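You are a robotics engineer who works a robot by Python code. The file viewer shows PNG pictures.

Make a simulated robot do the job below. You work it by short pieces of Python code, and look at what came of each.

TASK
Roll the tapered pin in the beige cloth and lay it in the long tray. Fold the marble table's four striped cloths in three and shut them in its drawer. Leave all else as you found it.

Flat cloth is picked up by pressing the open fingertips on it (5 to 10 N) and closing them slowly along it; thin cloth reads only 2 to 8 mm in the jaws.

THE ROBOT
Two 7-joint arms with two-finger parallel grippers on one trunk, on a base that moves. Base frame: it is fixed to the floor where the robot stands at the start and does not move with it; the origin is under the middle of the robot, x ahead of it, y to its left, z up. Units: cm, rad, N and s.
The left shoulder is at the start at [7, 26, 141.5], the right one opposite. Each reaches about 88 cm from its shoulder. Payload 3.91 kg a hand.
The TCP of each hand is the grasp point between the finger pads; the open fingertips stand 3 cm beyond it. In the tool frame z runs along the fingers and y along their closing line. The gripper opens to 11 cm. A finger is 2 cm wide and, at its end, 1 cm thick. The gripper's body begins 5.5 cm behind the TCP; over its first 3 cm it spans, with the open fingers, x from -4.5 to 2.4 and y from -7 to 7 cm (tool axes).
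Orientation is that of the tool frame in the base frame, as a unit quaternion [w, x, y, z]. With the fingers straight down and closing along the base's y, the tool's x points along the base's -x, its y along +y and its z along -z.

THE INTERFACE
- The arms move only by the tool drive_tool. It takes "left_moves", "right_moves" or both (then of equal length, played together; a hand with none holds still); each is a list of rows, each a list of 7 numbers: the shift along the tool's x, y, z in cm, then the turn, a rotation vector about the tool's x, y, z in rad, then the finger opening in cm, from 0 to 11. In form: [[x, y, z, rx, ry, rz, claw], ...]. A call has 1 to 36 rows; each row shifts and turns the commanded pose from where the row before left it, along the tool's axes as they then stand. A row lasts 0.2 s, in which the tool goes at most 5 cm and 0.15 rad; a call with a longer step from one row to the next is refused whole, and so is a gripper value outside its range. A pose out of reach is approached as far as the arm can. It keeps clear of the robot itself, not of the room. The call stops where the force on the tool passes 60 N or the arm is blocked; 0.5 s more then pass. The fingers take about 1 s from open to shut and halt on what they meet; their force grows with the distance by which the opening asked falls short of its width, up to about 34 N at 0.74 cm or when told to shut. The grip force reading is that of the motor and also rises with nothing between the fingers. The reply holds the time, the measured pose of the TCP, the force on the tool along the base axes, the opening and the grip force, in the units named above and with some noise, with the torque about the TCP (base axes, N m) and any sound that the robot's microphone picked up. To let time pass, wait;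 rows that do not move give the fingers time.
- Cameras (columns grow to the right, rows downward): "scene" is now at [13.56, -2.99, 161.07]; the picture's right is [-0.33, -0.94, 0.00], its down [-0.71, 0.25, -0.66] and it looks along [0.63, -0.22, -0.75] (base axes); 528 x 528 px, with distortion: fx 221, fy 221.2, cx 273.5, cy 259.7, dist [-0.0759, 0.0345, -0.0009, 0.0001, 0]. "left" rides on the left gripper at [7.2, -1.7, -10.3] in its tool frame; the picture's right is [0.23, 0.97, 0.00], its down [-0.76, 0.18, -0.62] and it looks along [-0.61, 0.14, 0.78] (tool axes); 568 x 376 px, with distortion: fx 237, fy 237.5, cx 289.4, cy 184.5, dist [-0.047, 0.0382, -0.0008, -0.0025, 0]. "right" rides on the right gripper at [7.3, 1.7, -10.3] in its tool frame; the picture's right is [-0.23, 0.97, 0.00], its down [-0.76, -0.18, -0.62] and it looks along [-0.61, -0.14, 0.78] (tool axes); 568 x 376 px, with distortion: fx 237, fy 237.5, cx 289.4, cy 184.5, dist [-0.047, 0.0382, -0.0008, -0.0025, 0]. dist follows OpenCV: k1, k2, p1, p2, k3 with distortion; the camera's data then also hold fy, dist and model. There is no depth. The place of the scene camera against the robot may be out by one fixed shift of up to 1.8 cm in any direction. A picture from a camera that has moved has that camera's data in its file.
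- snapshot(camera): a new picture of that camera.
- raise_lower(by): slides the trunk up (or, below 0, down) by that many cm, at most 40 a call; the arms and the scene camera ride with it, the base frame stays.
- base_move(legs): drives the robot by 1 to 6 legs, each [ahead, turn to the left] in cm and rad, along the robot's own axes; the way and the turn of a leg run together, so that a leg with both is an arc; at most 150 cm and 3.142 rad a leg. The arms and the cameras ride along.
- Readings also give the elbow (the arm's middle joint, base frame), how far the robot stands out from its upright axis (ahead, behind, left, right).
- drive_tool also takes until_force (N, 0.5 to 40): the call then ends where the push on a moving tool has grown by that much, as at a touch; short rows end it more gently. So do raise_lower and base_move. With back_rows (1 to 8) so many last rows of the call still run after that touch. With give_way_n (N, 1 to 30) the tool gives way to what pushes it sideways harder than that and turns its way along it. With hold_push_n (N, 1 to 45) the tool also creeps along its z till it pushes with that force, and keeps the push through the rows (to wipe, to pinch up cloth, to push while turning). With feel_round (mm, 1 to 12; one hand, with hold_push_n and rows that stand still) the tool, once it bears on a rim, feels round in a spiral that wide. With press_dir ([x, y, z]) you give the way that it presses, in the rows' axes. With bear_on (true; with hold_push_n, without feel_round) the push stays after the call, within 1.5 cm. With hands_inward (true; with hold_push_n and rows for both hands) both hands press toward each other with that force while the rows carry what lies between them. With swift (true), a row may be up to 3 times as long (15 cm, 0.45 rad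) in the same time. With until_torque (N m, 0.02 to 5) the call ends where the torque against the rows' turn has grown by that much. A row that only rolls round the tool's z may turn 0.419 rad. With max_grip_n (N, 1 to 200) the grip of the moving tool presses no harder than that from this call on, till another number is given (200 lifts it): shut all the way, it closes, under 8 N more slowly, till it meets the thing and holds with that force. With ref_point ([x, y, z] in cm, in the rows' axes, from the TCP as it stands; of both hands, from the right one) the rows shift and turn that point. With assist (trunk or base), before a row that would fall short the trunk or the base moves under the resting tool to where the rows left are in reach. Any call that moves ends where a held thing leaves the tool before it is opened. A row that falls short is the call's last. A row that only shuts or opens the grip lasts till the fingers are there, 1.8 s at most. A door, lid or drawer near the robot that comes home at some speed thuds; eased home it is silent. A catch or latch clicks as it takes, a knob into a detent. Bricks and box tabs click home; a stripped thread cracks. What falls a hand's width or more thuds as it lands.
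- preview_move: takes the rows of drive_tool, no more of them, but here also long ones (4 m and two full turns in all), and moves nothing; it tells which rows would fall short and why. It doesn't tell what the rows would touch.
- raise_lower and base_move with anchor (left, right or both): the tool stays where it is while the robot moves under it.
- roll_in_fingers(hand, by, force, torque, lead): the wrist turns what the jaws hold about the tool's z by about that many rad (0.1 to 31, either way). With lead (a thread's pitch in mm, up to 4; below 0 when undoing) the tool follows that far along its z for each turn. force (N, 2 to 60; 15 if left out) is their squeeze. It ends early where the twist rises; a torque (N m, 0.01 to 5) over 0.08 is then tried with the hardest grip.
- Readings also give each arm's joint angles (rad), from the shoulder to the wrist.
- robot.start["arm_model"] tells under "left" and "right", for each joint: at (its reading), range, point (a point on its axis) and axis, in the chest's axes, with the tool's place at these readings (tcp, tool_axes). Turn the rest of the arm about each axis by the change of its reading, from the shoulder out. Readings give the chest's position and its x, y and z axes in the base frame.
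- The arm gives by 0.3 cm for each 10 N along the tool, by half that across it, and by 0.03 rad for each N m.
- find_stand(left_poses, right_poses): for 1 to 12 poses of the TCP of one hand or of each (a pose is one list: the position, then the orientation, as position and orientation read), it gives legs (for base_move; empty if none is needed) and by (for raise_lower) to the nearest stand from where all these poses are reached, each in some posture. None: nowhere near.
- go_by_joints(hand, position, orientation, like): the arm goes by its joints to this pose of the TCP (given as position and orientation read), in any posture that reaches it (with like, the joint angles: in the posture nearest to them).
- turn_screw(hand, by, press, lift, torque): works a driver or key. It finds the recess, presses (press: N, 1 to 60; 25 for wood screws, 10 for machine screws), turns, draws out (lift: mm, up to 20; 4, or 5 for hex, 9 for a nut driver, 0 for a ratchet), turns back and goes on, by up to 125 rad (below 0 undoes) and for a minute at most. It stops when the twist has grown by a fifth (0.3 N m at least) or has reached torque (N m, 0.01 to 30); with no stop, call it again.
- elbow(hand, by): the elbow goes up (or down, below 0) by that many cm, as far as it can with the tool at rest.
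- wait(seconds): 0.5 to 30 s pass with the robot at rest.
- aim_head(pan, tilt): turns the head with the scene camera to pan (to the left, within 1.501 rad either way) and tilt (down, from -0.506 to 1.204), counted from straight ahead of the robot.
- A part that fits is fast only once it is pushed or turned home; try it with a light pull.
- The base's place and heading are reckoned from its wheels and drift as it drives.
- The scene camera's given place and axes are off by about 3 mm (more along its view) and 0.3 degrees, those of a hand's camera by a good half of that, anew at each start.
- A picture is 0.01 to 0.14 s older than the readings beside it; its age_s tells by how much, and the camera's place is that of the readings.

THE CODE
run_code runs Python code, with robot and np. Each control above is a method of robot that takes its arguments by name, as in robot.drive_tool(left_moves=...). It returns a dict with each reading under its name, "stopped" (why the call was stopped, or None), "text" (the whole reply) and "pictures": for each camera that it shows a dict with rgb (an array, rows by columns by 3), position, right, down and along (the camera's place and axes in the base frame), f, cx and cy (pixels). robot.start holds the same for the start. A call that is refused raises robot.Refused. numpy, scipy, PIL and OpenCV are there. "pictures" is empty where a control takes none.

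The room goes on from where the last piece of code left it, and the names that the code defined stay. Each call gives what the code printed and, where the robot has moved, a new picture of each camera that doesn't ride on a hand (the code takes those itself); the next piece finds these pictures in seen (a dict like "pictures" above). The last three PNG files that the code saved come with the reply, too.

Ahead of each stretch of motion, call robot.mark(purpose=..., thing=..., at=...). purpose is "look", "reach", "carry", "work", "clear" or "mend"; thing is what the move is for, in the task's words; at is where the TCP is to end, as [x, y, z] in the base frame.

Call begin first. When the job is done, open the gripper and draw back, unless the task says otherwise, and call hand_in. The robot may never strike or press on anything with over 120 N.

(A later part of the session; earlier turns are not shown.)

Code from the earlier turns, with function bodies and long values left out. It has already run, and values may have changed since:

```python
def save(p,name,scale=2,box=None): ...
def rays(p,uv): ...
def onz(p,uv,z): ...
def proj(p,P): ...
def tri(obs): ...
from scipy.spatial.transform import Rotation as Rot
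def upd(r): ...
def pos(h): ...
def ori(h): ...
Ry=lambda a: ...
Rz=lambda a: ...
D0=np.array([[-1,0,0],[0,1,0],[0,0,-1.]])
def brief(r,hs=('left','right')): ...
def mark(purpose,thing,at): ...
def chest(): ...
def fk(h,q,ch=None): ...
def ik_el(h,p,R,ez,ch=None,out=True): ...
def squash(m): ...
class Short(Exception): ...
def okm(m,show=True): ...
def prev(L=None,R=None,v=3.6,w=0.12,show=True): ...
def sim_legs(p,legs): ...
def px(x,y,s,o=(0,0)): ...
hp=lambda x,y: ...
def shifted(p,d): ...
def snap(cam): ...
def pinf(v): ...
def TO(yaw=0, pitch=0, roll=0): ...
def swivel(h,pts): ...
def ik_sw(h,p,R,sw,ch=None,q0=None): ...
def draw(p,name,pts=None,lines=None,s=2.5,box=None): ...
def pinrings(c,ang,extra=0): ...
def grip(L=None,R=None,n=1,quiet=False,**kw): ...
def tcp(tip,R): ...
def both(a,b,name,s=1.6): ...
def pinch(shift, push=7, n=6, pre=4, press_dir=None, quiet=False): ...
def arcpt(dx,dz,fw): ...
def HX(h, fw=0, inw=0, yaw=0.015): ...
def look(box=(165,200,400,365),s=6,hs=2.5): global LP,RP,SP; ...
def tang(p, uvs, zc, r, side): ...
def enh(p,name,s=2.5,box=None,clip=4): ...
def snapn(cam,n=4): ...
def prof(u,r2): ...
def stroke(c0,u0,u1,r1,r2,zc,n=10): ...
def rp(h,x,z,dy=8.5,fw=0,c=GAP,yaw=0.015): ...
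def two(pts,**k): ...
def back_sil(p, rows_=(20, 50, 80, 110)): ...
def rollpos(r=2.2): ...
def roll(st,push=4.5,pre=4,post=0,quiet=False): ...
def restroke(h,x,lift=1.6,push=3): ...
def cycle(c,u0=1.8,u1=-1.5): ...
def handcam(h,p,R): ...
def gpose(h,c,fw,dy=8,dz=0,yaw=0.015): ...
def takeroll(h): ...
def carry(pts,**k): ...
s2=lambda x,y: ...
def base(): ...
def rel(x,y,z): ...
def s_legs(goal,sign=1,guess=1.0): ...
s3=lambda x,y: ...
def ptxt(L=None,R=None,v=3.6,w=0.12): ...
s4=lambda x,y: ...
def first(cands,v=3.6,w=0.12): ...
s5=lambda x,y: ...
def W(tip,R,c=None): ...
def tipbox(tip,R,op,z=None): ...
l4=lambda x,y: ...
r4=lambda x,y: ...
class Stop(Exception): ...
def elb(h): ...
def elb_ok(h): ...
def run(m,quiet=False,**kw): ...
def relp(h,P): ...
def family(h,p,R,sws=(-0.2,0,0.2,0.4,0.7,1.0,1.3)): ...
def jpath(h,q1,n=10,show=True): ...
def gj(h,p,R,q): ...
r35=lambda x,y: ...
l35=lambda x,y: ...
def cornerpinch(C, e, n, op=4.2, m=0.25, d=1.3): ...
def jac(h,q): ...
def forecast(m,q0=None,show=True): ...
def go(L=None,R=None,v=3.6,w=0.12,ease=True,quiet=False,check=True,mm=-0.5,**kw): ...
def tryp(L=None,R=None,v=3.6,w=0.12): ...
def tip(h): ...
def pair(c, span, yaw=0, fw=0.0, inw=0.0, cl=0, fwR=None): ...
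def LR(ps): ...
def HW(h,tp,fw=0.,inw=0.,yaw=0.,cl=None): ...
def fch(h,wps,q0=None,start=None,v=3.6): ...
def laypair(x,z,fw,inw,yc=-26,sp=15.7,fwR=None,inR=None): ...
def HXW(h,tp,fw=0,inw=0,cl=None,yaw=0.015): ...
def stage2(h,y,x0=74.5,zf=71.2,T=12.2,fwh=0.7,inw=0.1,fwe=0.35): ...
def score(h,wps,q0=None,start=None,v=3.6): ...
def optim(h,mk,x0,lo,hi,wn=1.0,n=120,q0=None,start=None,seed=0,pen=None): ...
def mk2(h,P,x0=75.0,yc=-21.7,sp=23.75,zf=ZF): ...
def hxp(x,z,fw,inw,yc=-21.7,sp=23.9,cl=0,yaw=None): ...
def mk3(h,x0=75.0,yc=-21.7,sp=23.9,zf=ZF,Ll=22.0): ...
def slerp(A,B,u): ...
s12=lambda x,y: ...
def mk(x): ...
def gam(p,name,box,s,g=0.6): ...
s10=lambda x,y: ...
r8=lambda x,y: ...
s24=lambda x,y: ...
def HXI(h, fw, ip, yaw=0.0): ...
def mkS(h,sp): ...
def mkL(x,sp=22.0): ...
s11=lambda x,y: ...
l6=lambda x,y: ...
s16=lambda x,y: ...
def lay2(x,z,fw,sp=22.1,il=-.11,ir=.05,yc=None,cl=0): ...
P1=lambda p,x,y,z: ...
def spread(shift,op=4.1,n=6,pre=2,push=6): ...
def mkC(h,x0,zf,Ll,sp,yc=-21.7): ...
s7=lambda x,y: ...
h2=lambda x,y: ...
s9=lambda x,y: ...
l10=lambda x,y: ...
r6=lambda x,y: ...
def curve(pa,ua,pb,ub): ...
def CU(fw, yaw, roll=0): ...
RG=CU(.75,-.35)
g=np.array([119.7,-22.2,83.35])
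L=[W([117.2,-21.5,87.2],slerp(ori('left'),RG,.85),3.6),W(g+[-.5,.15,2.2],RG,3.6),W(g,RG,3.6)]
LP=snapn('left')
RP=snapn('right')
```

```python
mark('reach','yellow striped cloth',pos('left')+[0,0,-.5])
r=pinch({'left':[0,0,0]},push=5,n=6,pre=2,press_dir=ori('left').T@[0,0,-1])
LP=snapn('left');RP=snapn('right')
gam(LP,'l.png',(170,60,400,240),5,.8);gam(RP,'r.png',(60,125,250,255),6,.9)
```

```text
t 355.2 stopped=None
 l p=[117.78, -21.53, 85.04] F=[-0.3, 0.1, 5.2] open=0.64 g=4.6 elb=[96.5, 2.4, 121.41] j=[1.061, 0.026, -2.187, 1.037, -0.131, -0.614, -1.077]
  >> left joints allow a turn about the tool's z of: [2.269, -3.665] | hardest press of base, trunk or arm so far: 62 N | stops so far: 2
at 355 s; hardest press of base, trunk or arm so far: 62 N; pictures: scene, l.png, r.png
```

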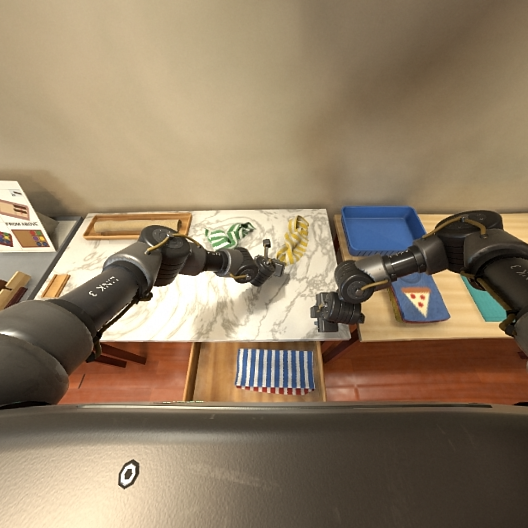

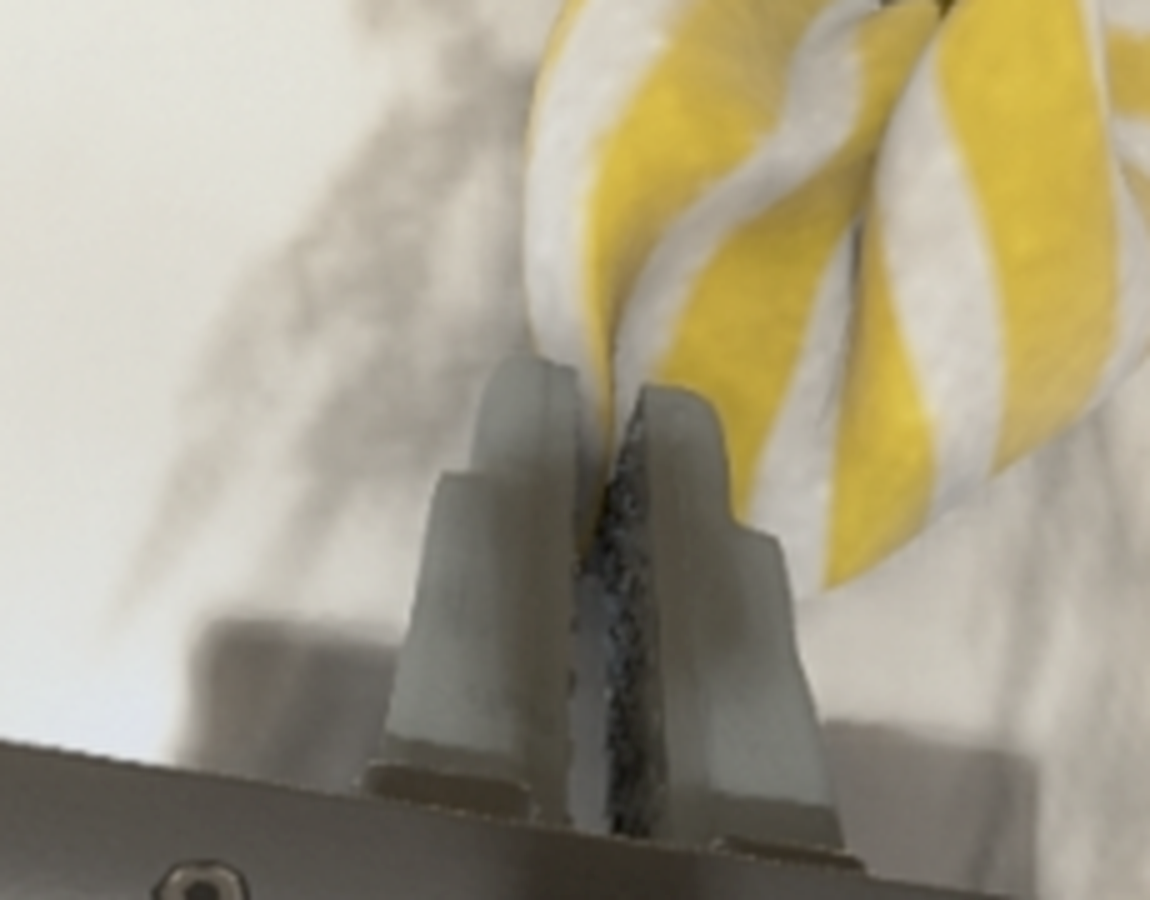

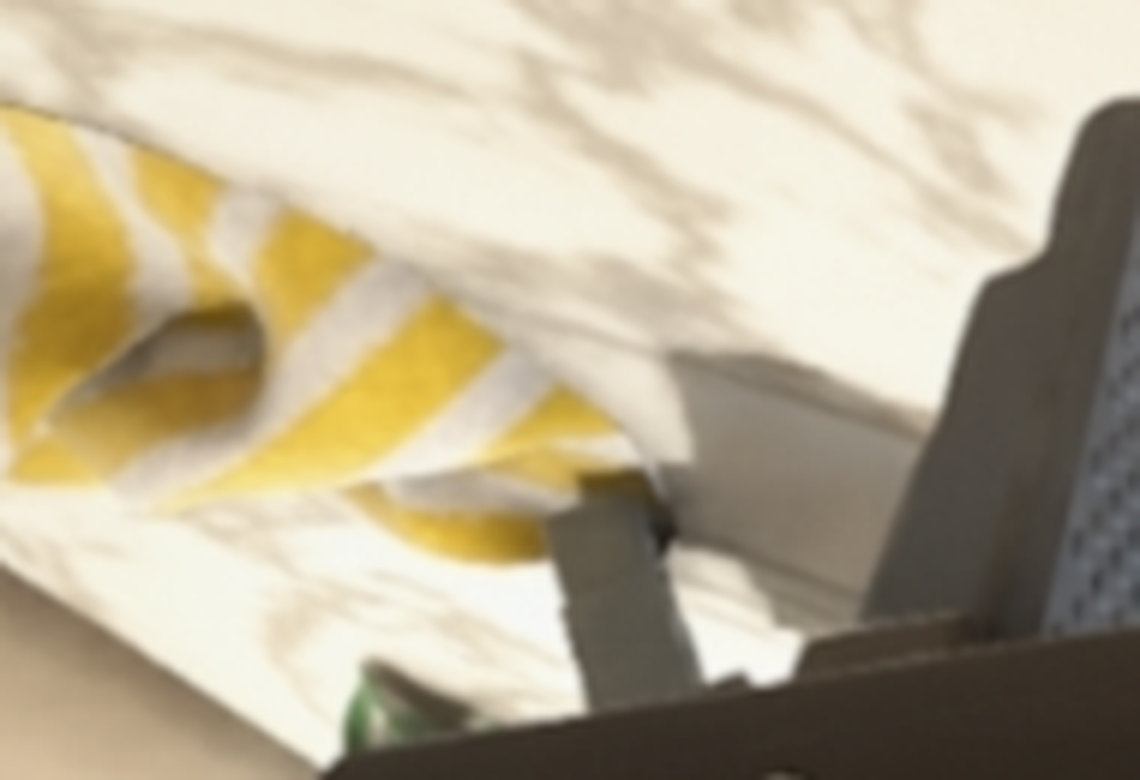

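```python
r=grip(L=0)
print(r['text'][:1500])
```

```text
t 355.5 stopped=None
 l p=[117.78, -21.53, 85.04] F=[-0.3, 0.0, 5.2] open=0.64 g=4.5 elb=[96.5, 2.4, 121.41] j=[1.061, 0.026, -2.187, 1.037, -0.131, -0.614, -1.077]
  >> left joints allow a turn about the tool's z of: [2.269, -3.665] | hardest press of base, trunk or arm so far: 62 N | stops so far: 2
t: 355.5
left_position: [117.78, -21.53, 85.04]
left_orientation: [0.069, 0.915, -0.162, 0.363]
left_ft_force: [-0.3, 0.0, 5.2]
left_mean force: [-0.29, 0.03, 5.23]
left_ft_torque: [-0.03, -0.06, 0.02]
left_opening: 0.64
left_grasp_force: 4.5
left_joint angles: [1.061, 0.026, -2.187, 1.037, -0.131, -0.614, -1.077]
left_elbow: [96.5, 2.4, 121.41]
right_position: [94.97, -35.95, 89.42]
right_orientation: [-0.125, 0.705, -0.696, 0.054]
right_ft_force: [0.5, 0.3, 0.1]
right_mean force: [0.57, 0.26, 0.0]
right_ft_torque: [-0.04, 0.07, -0.02]
right_opening: 4.06
right_grasp_force: 0.0
right_joint angles: [1.155, 0.389, -2.098, 1.937, -0.86, -0.833, 1.358]
right_elbow: [96.8, -59.9, 125.5]
left joints allow a turn about the tool's z of: [2.269, -3.665]
trunk travel left (down, up): [-92.5, 1.5]
robot x, y, heading: [57.39, -22.13, 0.001]
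stands out: [63.0, 28.0, 33.0, 45.0]
chest position: [57.36, -22.09, 141.45]
chest axes: [[1.0, 0.0022, 0.0004], [-0.0022, 1.0, 0.0], [-0.0004, 0.0, 1.0]]
head pan, tilt: [0.0, 1.0]
hardest press of base, trunk or arm so far: 62 N
stops so far: 2
at 356 s; hardest press of base, trunk or arm so far: 62 N; pictures: scene
```

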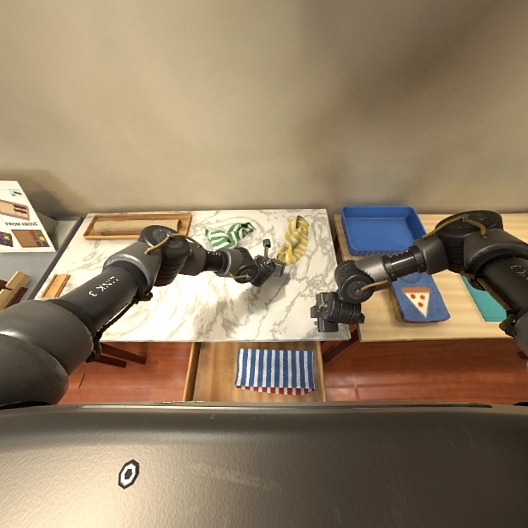

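```python
mark('carry','yellow striped cloth',pos('left')+[-.5,0,3])
r=go(L=[W(tip('left')+[-.5,0,3],ori('left'),0)],v=1.5,max_grip_n=200)
LP=snapn('left');RP=snapn('right')
gam(LP,'l.png',(170,60,400,240),5,.8);gam(RP,'r.png',(60,125,250,255),6,.9)
```

```text
t 356.7 stopped=None
 l p=[117.28, -21.54, 87.89] F=[-0.1, -0.2, -0.1] open=0.23 g=33.9 elb=[97.7, 4.1, 123.3] j=[1.119, 0.07, -2.152, 1.183, -0.19, -0.691, -1.058]
  >> left joints allow a turn about the tool's z of: [2.443, -3.84] | hardest press of base, trunk or arm so far: 62 N | stops so far: 2
at 357 s; hardest press of base, trunk or arm so far: 62 N; pictures: scene, l.png, r.png
```

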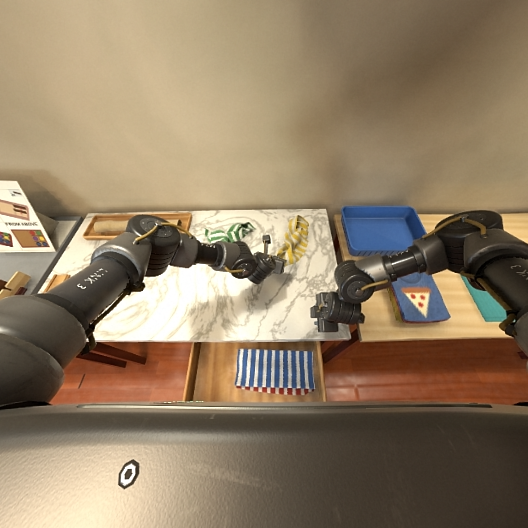

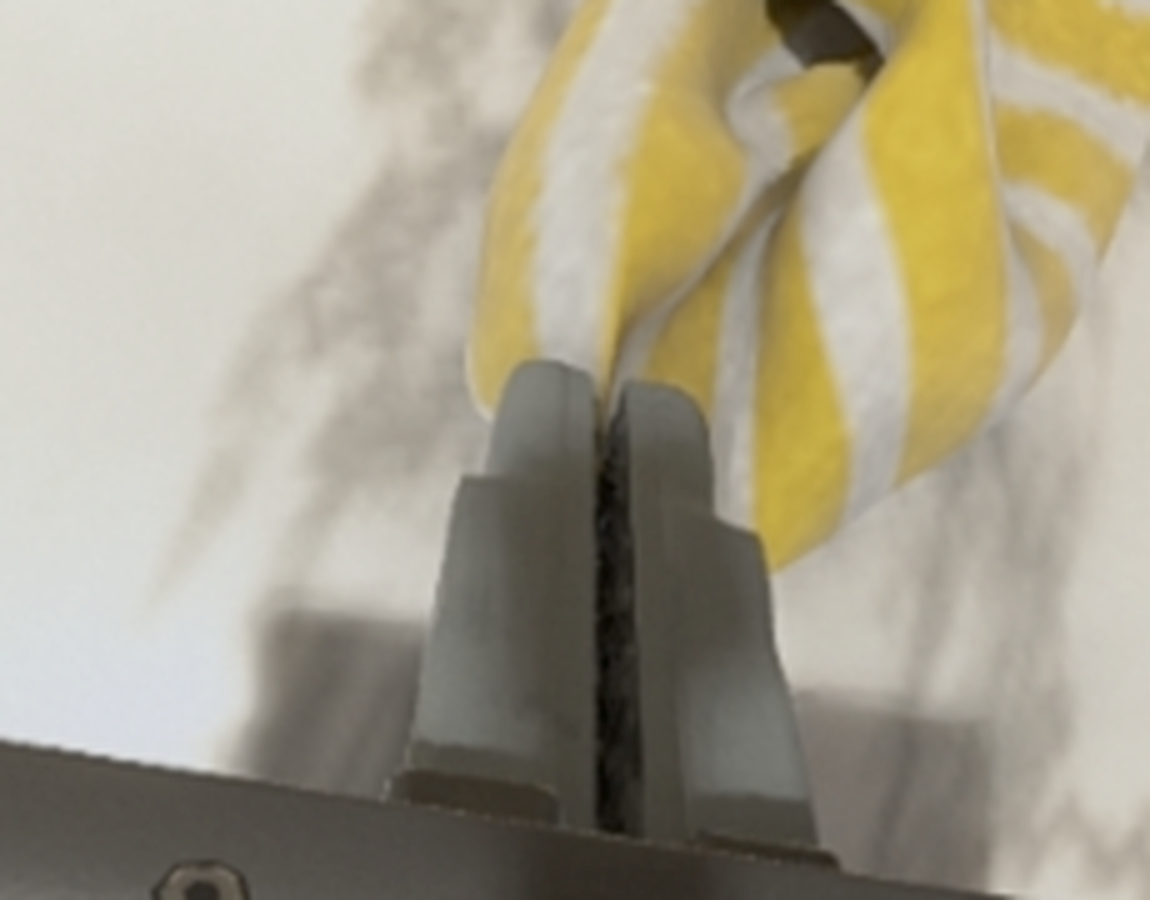

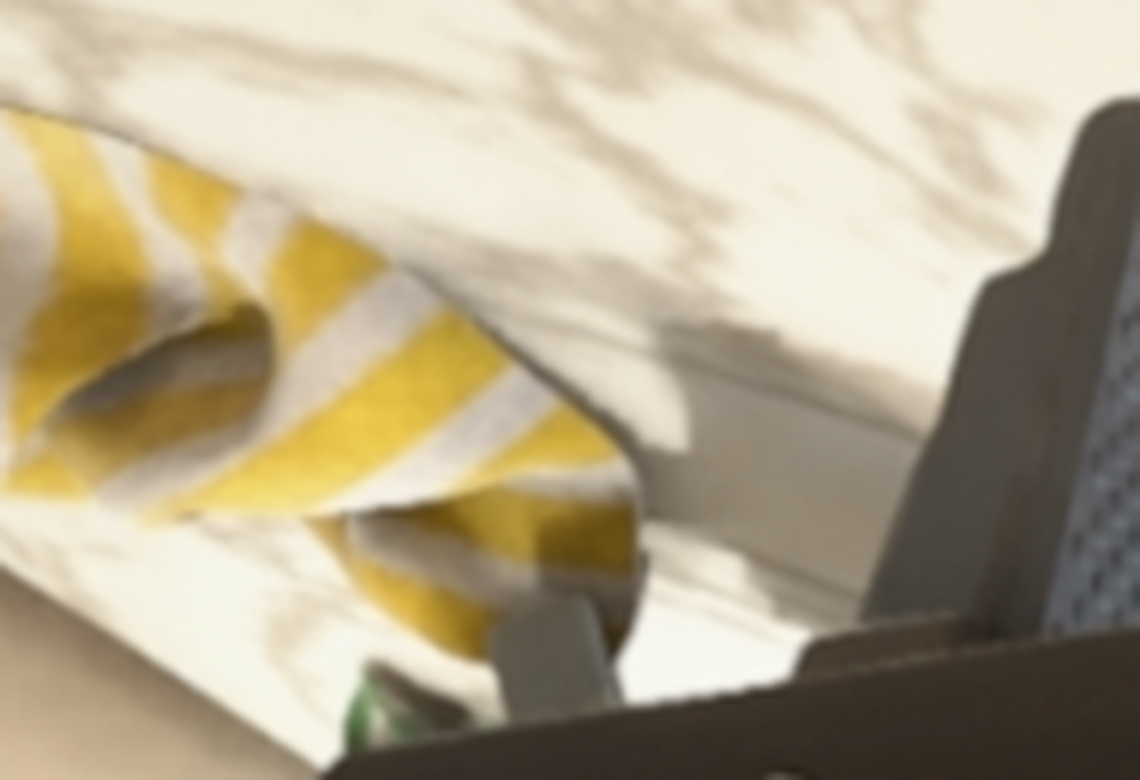

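```python
for fw,yaw in ((.9,-.35),(1.0,-.6),(1.2,-.6),(1.4,-.6),(1.2,-.35),(1.0,-.9)):
    R_=CU(fw,yaw)
    L=[W([118.5,-21.5,103],slerp(ori('left'),R_,.4),0),W([118.5,-13,127],R_,0)]
    print(fw,yaw);f=tryp(L=L);print('   j6 range',f['left']['Q'][:,5].min().round(2),f['left']['Q'][:,5].max().round(2))
```

```text
0.9 -0.35
14 every row is in reach
  fc left margin 9.9 at [ 40.88  26.85 124.32] end [ 41.36  40.63 148.5 ] q [ 1.78  0.47 -1.62  2.08 -1.21 -0.67 -0.4 ] err 0.01
   j6 range -0.92 -0.67
1.0 -0.6
14 every row is in reach
  fc left margin 9.9 at [ 40.91  26.94 124.37] end [ 38.01  46.58 149.19] q [ 1.84  0.65 -1.86  2.11 -0.62 -0.59 -0.92] err 0.01
   j6 range -0.86 -0.59
1.2 -0.6
14 every row is in reach
  fc left margin 10.0 at [ 40.88  26.97 124.32] end [ 37.24  48.29 147.31] q [ 1.81  0.7  -2.06  2.17 -0.12 -0.76 -1.24] err 0.01
   j6 range -0.93 -0.72
1.4 -0.6
14 every row is in reach
  fc left margin 10.0 at [ 40.85  26.99 124.27] end [ 38.5   46.86 145.7 ] q [ 1.77  0.64 -2.37  2.16  0.64 -0.8  -1.7 ] err 0.01
   j6 range -0.99 -0.73
1.2 -0.35
14 every row is in reach
  fc left margin 9.9 at [ 40.85  26.89 124.26] end [ 40.51  43.72 144.27] q [ 1.67  0.56 -1.72  2.21 -0.83 -1.1  -0.67] err 0.01
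   j6 range -1.14 -0.73
1.0 -0.9
14 every row is in reach
  fc left margin 10.0 at [ 40.94  27.01 124.45] end [ 36.11  48.84 150.17] q [ 1.91  0.72 -2.03  2.   -0.31 -0.21 -1.27] err 0.01
   j6 range -0.75 -0.21
at 357 s; hardest press of base, trunk or arm so far: 62 N; pictures: scene
```

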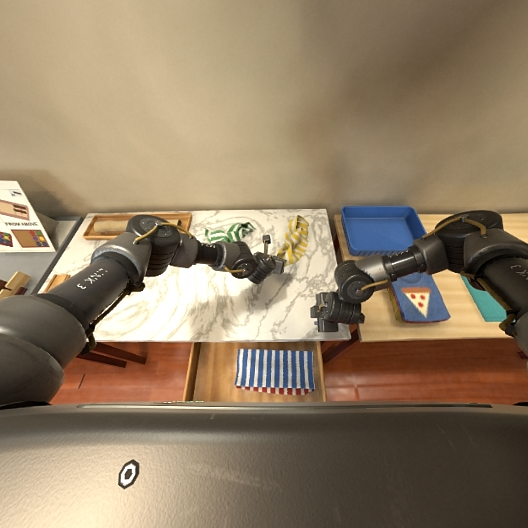

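```python
R_=CU(1.15,-.5)
L=[W([118.8,-22,103],slerp(ori('left'),R_,.4),0),W([118.3,-14,127],R_,0)]
mark('carry','yellow striped cloth',L[-1][0])
r=go(L=L,v=3.2)
SP=snapn('scene');RP=snapn('right');LP=snapn('left')
c=proj(SP,np.array([[118,-15,105]]))[0];SB=(int(c[0]-55),int(c[1]-65))
gam(SP,'s.png',(SB[0],SB[1],SB[0]+110,SB[1]+125),9,1.0);save(LP,'l.png',2);print(SB)
```

```text
t 360.2 stopped=None
 l p=[116.14, -12.85, 128.33] F=[-0.2, 0.0, -0.4] open=0.23 g=34.2 elb=[96.4, 23.5, 147.0] j=[1.77, 0.618, -1.868, 2.171, -0.518, -0.874, -0.922]
  >> left joints allow a turn about the tool's z of: [2.094, -4.014] | hardest press of base, trunk or arm so far: 62 N | stops so far: 2
(198, 164)
at 366 s; hardest press of base, trunk or arm so far: 62 N; pictures: scene, s.png, l.png
```

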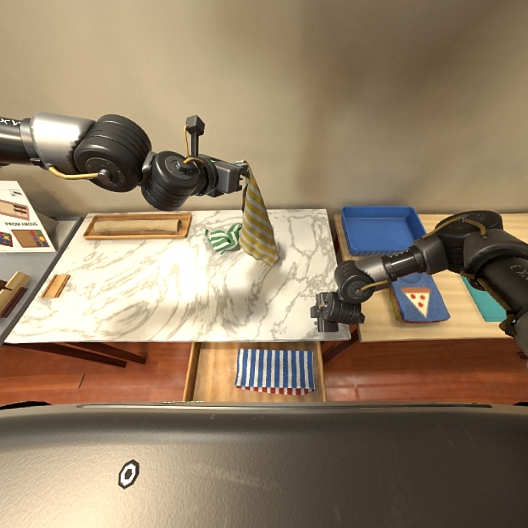

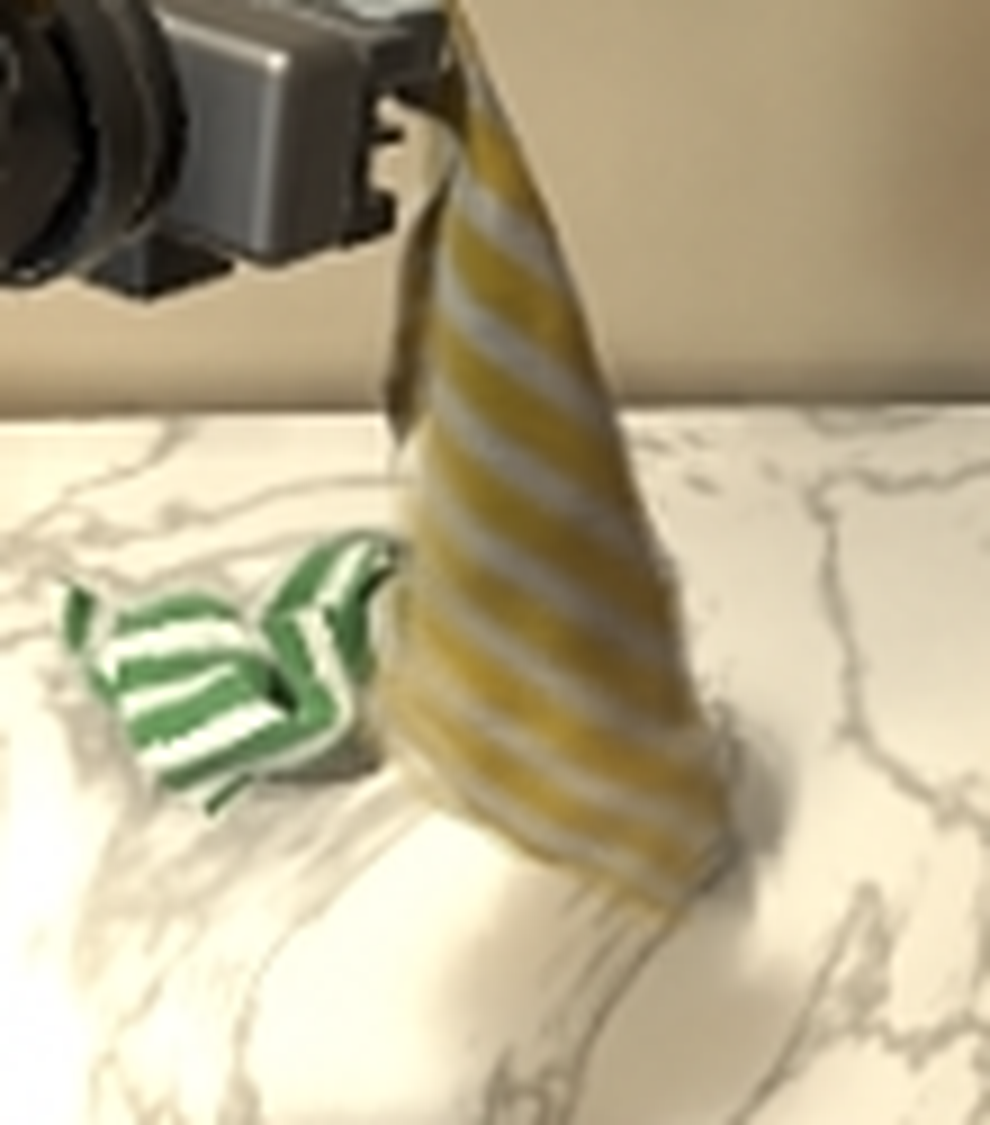

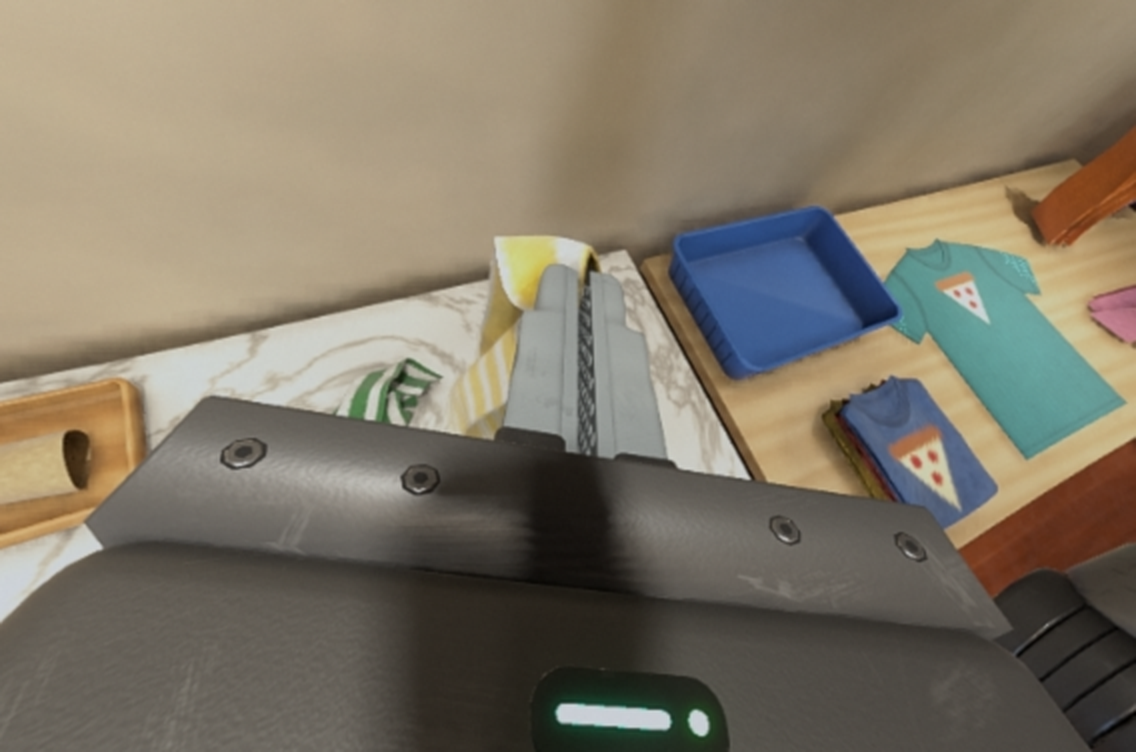

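```python
r=upd(robot.wait(seconds=1.5))
SP=snapn('scene');RP=snapn('right')
gam(SP,'s.png',(SB[0],SB[1]-15,SB[0]+110,SB[1]+115),9,.9);save(RP,'r.png',2)
```

```text
at 368 s; hardest press of base, trunk or arm so far: 62 N; pictures: scene, s.png, r.png
```

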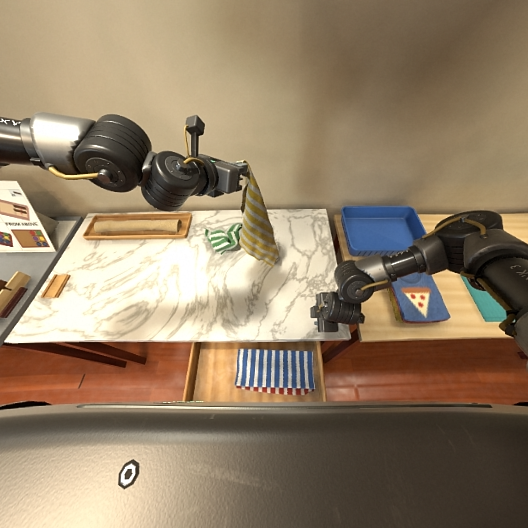

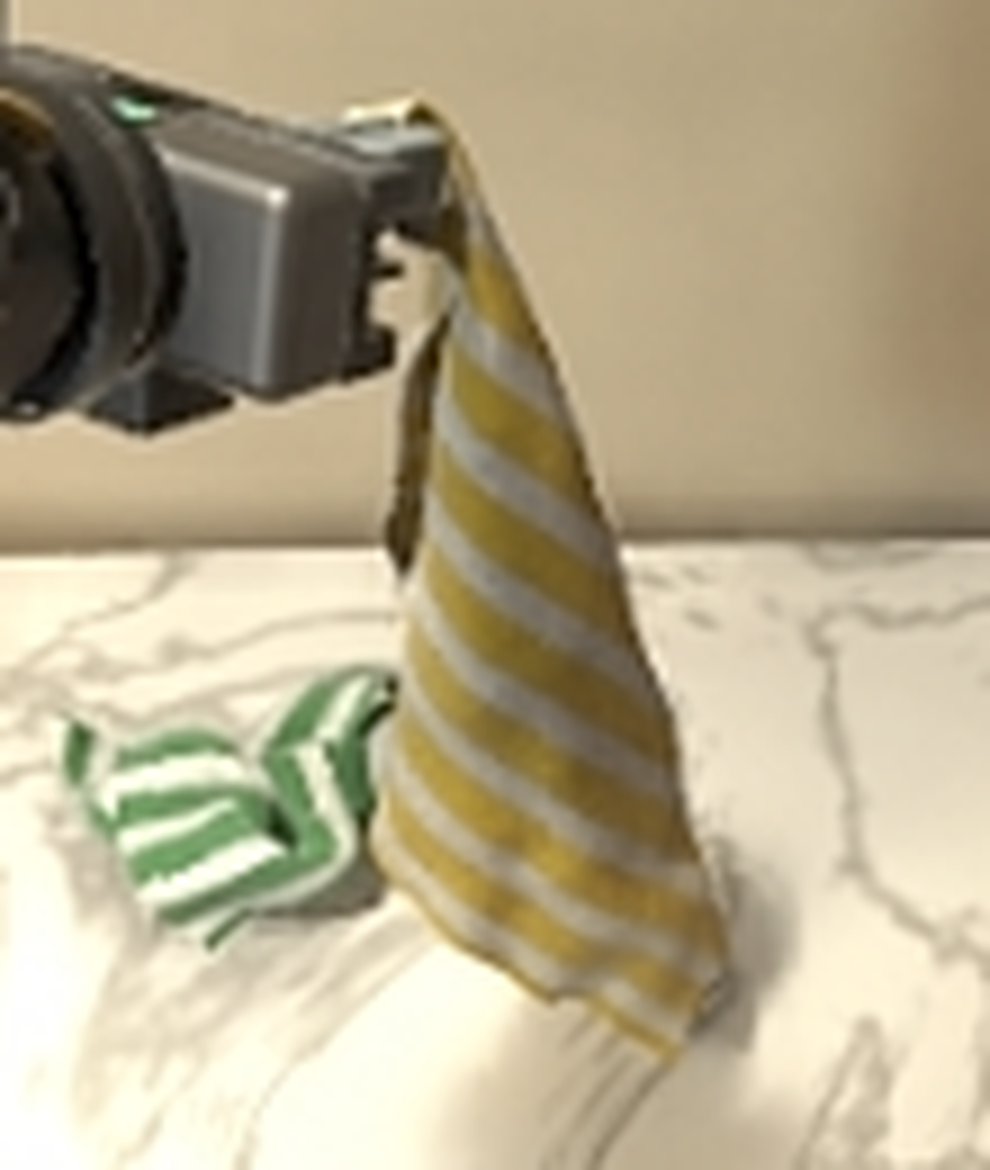

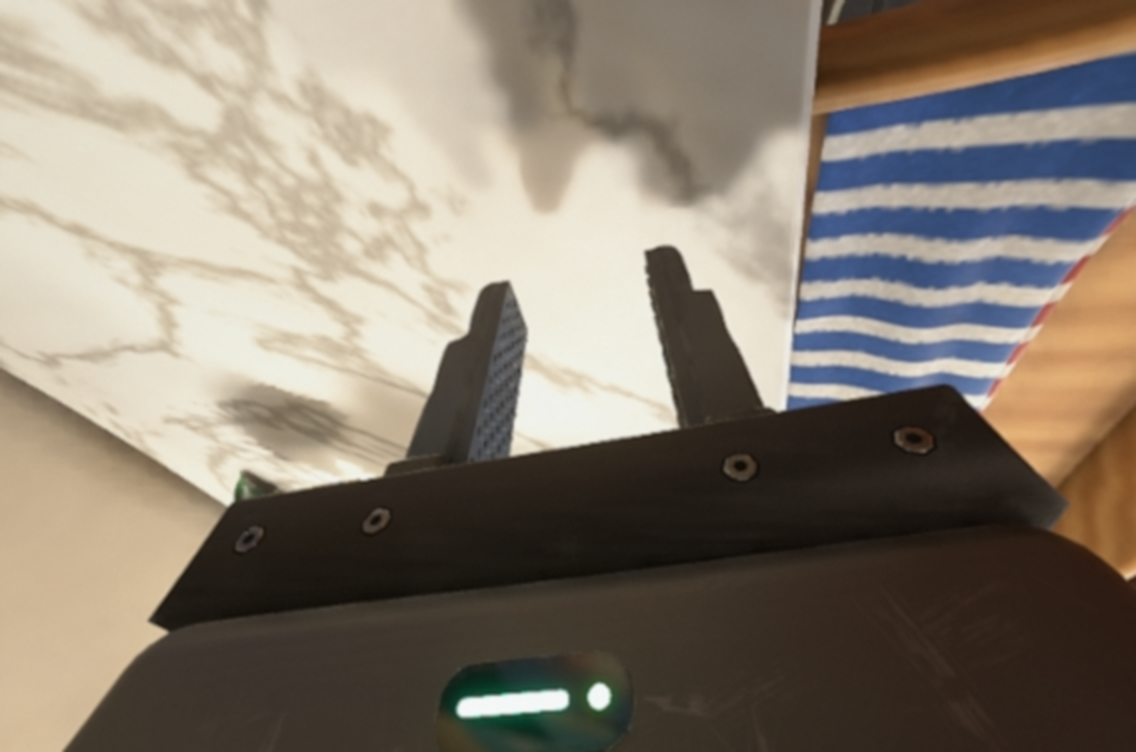

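```python
s9=lambda x,y:(SB[0]+x/9-.5,SB[1]-15+y/9-.5)
def onsph(p,uv,c,r):
    v=rays(p,[uv])[0];o=np.array(p['position']);b=v@(c-o);d=b*b-((c-o)@(c-o)-r*r)
    if d<0: return 'min dist %.1f'%np.sqrt((c-o)@(c-o)-b*b),(o+v*b).round(1)
    return (o+v*(b-np.sqrt(d))).round(1),(o+v*(b+np.sqrt(d))).round(1)
t0=tip('left');print(t0,SP['position'],(proj(SP,t0[None])[0]-[SB[0],SB[1]-15]+.5)*9)
for uv,r_ in (((372,860),23.5),((400,578),23.5),((400,578),15),((680,1058),30),((680,1058),35),((555,1000),27),((725,990),38)):
    print(uv,r_,onsph(SP,s9(*uv),t0,r_))
LP=snapn('left');gam(LP,'l.png',(190,90,330,230),7,.9)
```

```text
[118.52 -14.13 127.05] [ 71.25 -21.49 159.68] [415.42 179.24]
(372, 860) 23.5 (array([ 95.1, -15.2, 127.8]), array([112.4, -10.6, 104.6]))
(400, 578) 23.5 (array([ 96.3, -16.4, 134.4]), array([125.5, -10.5, 104.9]))
(400, 578) 15 (array([103.5, -15. , 127.1]), array([118.3, -12. , 112.2]))
(680, 1058) 30 (array([ 89.5, -21.4, 129.4]), array([107.1, -21.3, 100.3]))
(680, 1058) 35 (array([ 85.5, -21.4, 136. ]), array([111.1, -21.2,  93.6]))
(555, 1000) 27 (array([ 92. , -19. , 127.5]), array([108.1, -17. , 102.3]))
(725, 990) 38 (array([ 83.8, -21.9, 140.4]), array([116.4, -23.1,  90.2]))
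at 368 s; hardest press of base, trunk or arm so far: 62 N; pictures: l.png
```

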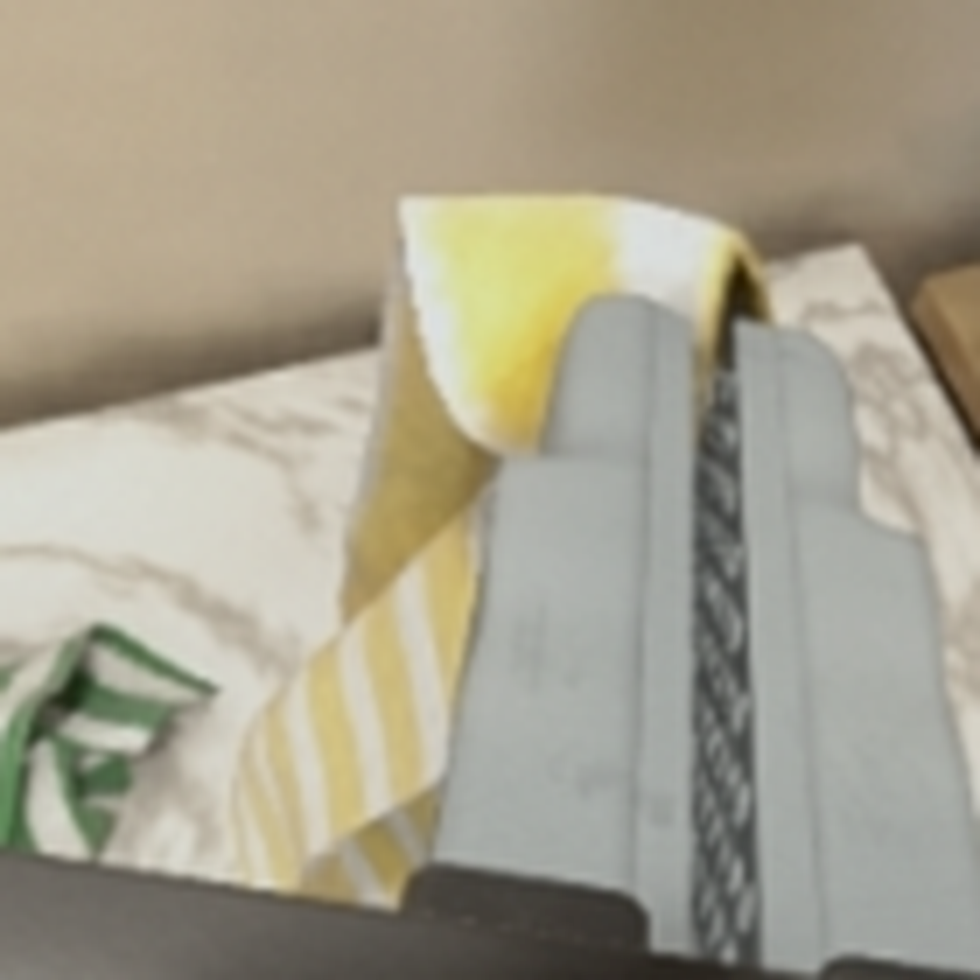

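```python
for fw,inw,yaw in ((.9,.3,0.02),(.9,.5,0.02),(.7,.5,0.02),(.7,.3,0.02),(.7,.5,.3),(.6,.6,.5)):
    R_=HX('left',fw,inw,yaw)
    L=[W([119,-11.5,127],R_,0)]
    print(fw,inw,yaw,R_[:,2].round(2),'angle %.2f'%Rot.from_matrix(ori('left').T@R_).magnitude());f=tryp(L=L);Q=f['left']['Q'];print('   min',Q.min(0).round(2),'max',Q.max(0).round(2))
```

```text
0.9 0.3 0.02 [ 0.75 -0.28 -0.59] angle 1.88
18 every row is in reach
  fc left margin 25.0 at [ 40.36  42.05 150.1 ] end [ 40.13  42.52 150.12] q [ 1.84  0.53 -1.75  2.11 -1.05 -0.69  1.34] err 0.01
   min [ 1.77  0.51 -1.87  2.11 -1.05 -0.91 -0.86] max [ 1.85  0.61 -1.75  2.17 -0.53 -0.69  1.34]
0.9 0.5 0.02 [ 0.7  -0.47 -0.55] angle 1.89
18 every row is in reach
  fc left margin 28.5 at [ 39.13  45.45 147.36] end [ 37.5   48.23 146.07] q [ 1.73  0.7  -1.7   2.1  -0.72 -0.58  0.96] err 0.01
   min [ 1.73  0.61 -1.86  2.1  -0.73 -0.87 -0.86] max [ 1.78  0.7  -1.7   2.17 -0.53 -0.58  0.96]
0.7 0.5 0.02 [ 0.57 -0.47 -0.67] angle 2.00
19 every row is in reach
  fc left margin 27.1 at [ 39.43  44.07 149.66] end [ 37.97  47.03 148.1 ] q [ 1.79  0.66 -1.67  1.99 -0.85 -0.33  1.1 ] err 0.01
   min [ 1.78  0.57 -1.87  1.99 -0.87 -0.87 -0.85] max [ 1.85  0.66 -1.67  2.17 -0.55 -0.33  1.1 ]
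0.7 0.3 0.02 [ 0.62 -0.28 -0.73] angle 1.97
18 every row is in reach
  fc left margin 23.7 at [ 40.42  40.69 152.05] end [ 39.93  42.13 151.5 ] q [ 1.88  0.52 -1.71  1.99 -1.08 -0.4   1.34] err 0.01
   min [ 1.78  0.47 -1.87  1.99 -1.09 -0.89 -0.84] max [ 1.9   0.61 -1.71  2.17 -0.55 -0.4   1.34]
0.7 0.5 0.3 [ 0.68 -0.29 -0.67] angle 2.15
20 every row is in reach
  fc left margin 24.3 at [ 40.49  41.25 150.97] end [ 39.95  42.7  150.44] q [ 1.85  0.53 -1.71  2.05 -1.07 -0.53  1.55] err 0.01
   min [ 1.77  0.49 -1.87  2.05 -1.07 -0.9  -0.85] max [ 1.87  0.61 -1.71  2.17 -0.54 -0.53  1.55]
0.6 0.6 0.5 [ 0.68 -0.27 -0.68] angle 2.34
21 every row is in reach
  fc left margin 23.4 at [ 40.78  40.41 151.25] end [ 40.22  42.13 150.49] q [ 1.85  0.52 -1.69  2.04 -1.11 -0.52  1.77] err 0.01
   min [ 1.77  0.47 -1.87  2.04 -1.12 -0.91 -0.85] max [ 1.87  0.61 -1.69  2.17 -0.54 -0.52  1.77]
at 368 s; hardest press of base, trunk or arm so far: 62 N; pictures: scene
```

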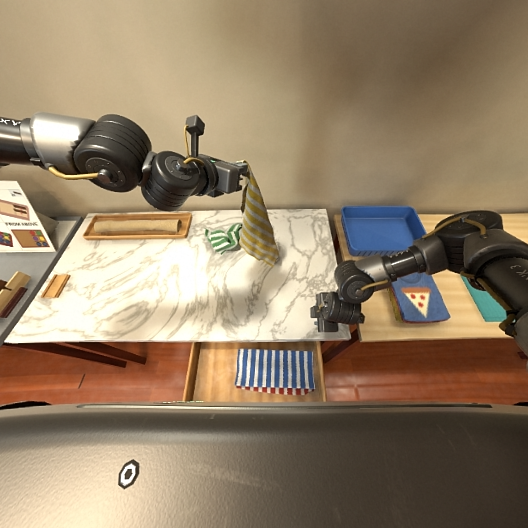

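```python
R_=HX('left',.8,.45,.25)
L=[W([119,-11.5,127],R_,0)]
mark('work','yellow striped cloth',L[-1][0])
r=go(L=L,w=.12)
SP=snapn('scene',2);LP=snap('left')
gam(SP,'s.png',(SB[0],SB[1]-15,SB[0]+110,SB[1]+115),9,.9);save(LP,'l.png',2)
```

```text
t 371.8 stopped=None
 l p=[116.89, -10.71, 128.86] F=[-0.3, -0.5, -0.5] open=0.23 g=34.4 elb=[97.7, 19.7, 150.6] j=[1.854, 0.506, -1.735, 2.082, -1.098, -0.634, 1.541]
  >> left joints allow a turn about the tool's z of: [4.712, -1.396] | hardest press of base, trunk or arm so far: 62 N | stops so far: 2
at 374 s; hardest press of base, trunk or arm so far: 62 N; pictures: scene, s.png, l.png
```

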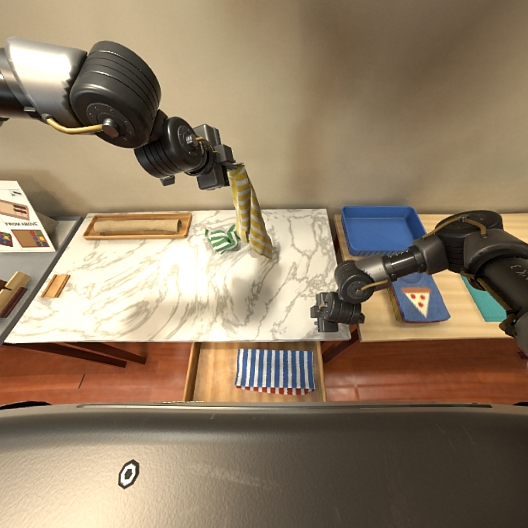

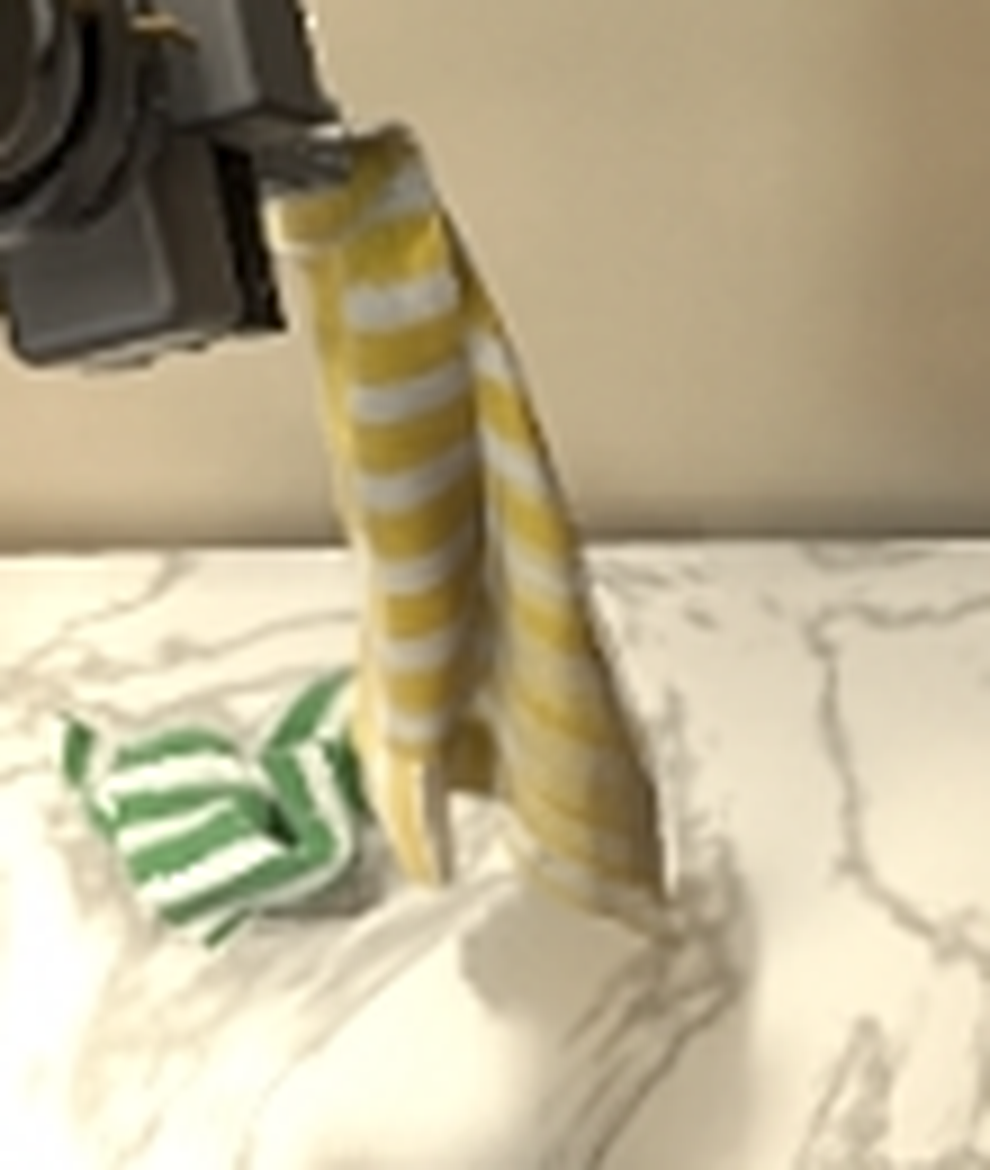

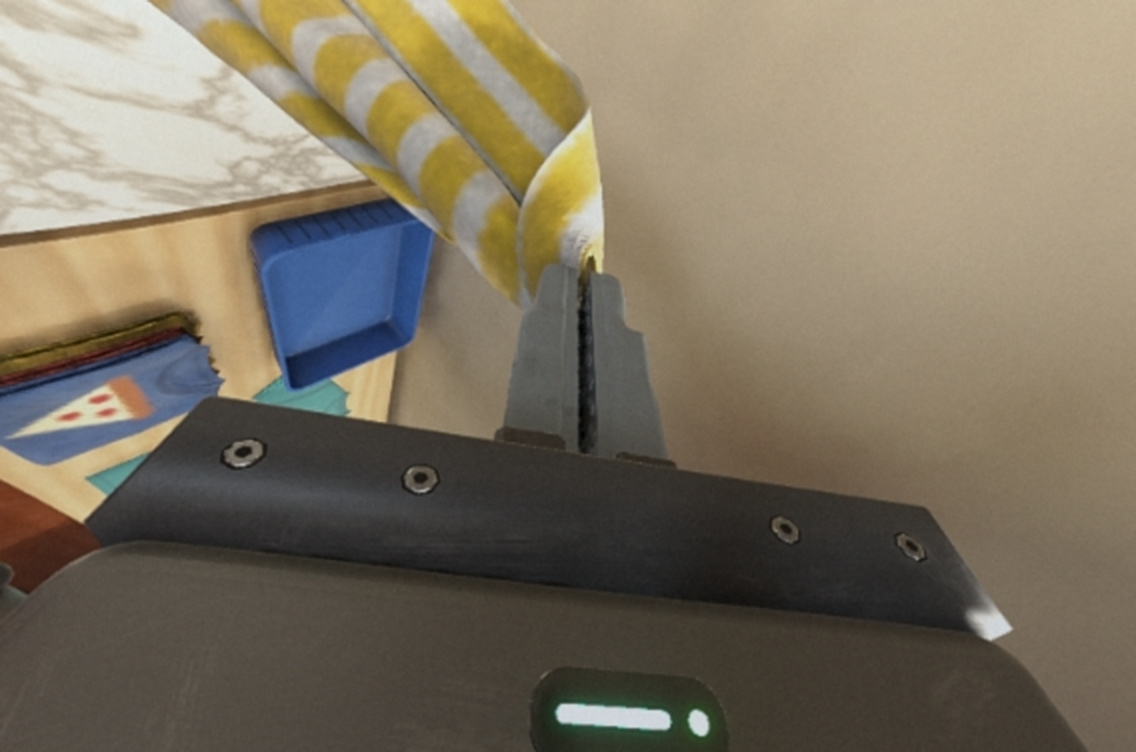

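```python
SP1=snapn('scene',4);SB1=(SB[0],SB[1]-15)
gam(SP1,'s1.png',(SB1[0]+15,SB1[1]+5,SB1[0]+95,SB1[1]+120),10,.8)
mark('carry','yellow striped cloth',pos('left'))
r=upd(robot.base_move(legs=[[-18.5,0]],anchor='left'));brief(r);print(base(),chest()[0])
SP=snapn('scene',4)
c=proj(SP,tip('left')[None])[0];SB=(int(c[0]-25),int(c[1]-10));print(SB)
gam(SP,'s.png',(SB[0],SB[1],SB[0]+70,SB[1]+100),11,.8)
```

```text
t 379.7 stopped=None
 l p=[117.21, -10.79, 128.84] F=[-0.2, -0.3, -0.4] open=0.23 g=33.4 elb=[82.3, 14.1, 147.1] j=[1.74, 0.353, -1.738, 1.272, -0.752, -0.298, 0.916]
 r p=[76.83, -36.01, 89.38] F=[0.7, 0.1, 0.0] open=4.06 g=0.2 elb=[78.6, -59.9, 125.5] j=[1.157, 0.389, -2.096, 1.939, -0.862, -0.833, 1.361]
  >> hardest press of base, trunk or arm so far: 62 N | stops so far: 2
[ 39.17 -22.18   0.  ] [ 39.3  -22.11 141.38]
(214, 119)
at 381 s; hardest press of base, trunk or arm so far: 62 N; pictures: scene, s1.png, s.png
```

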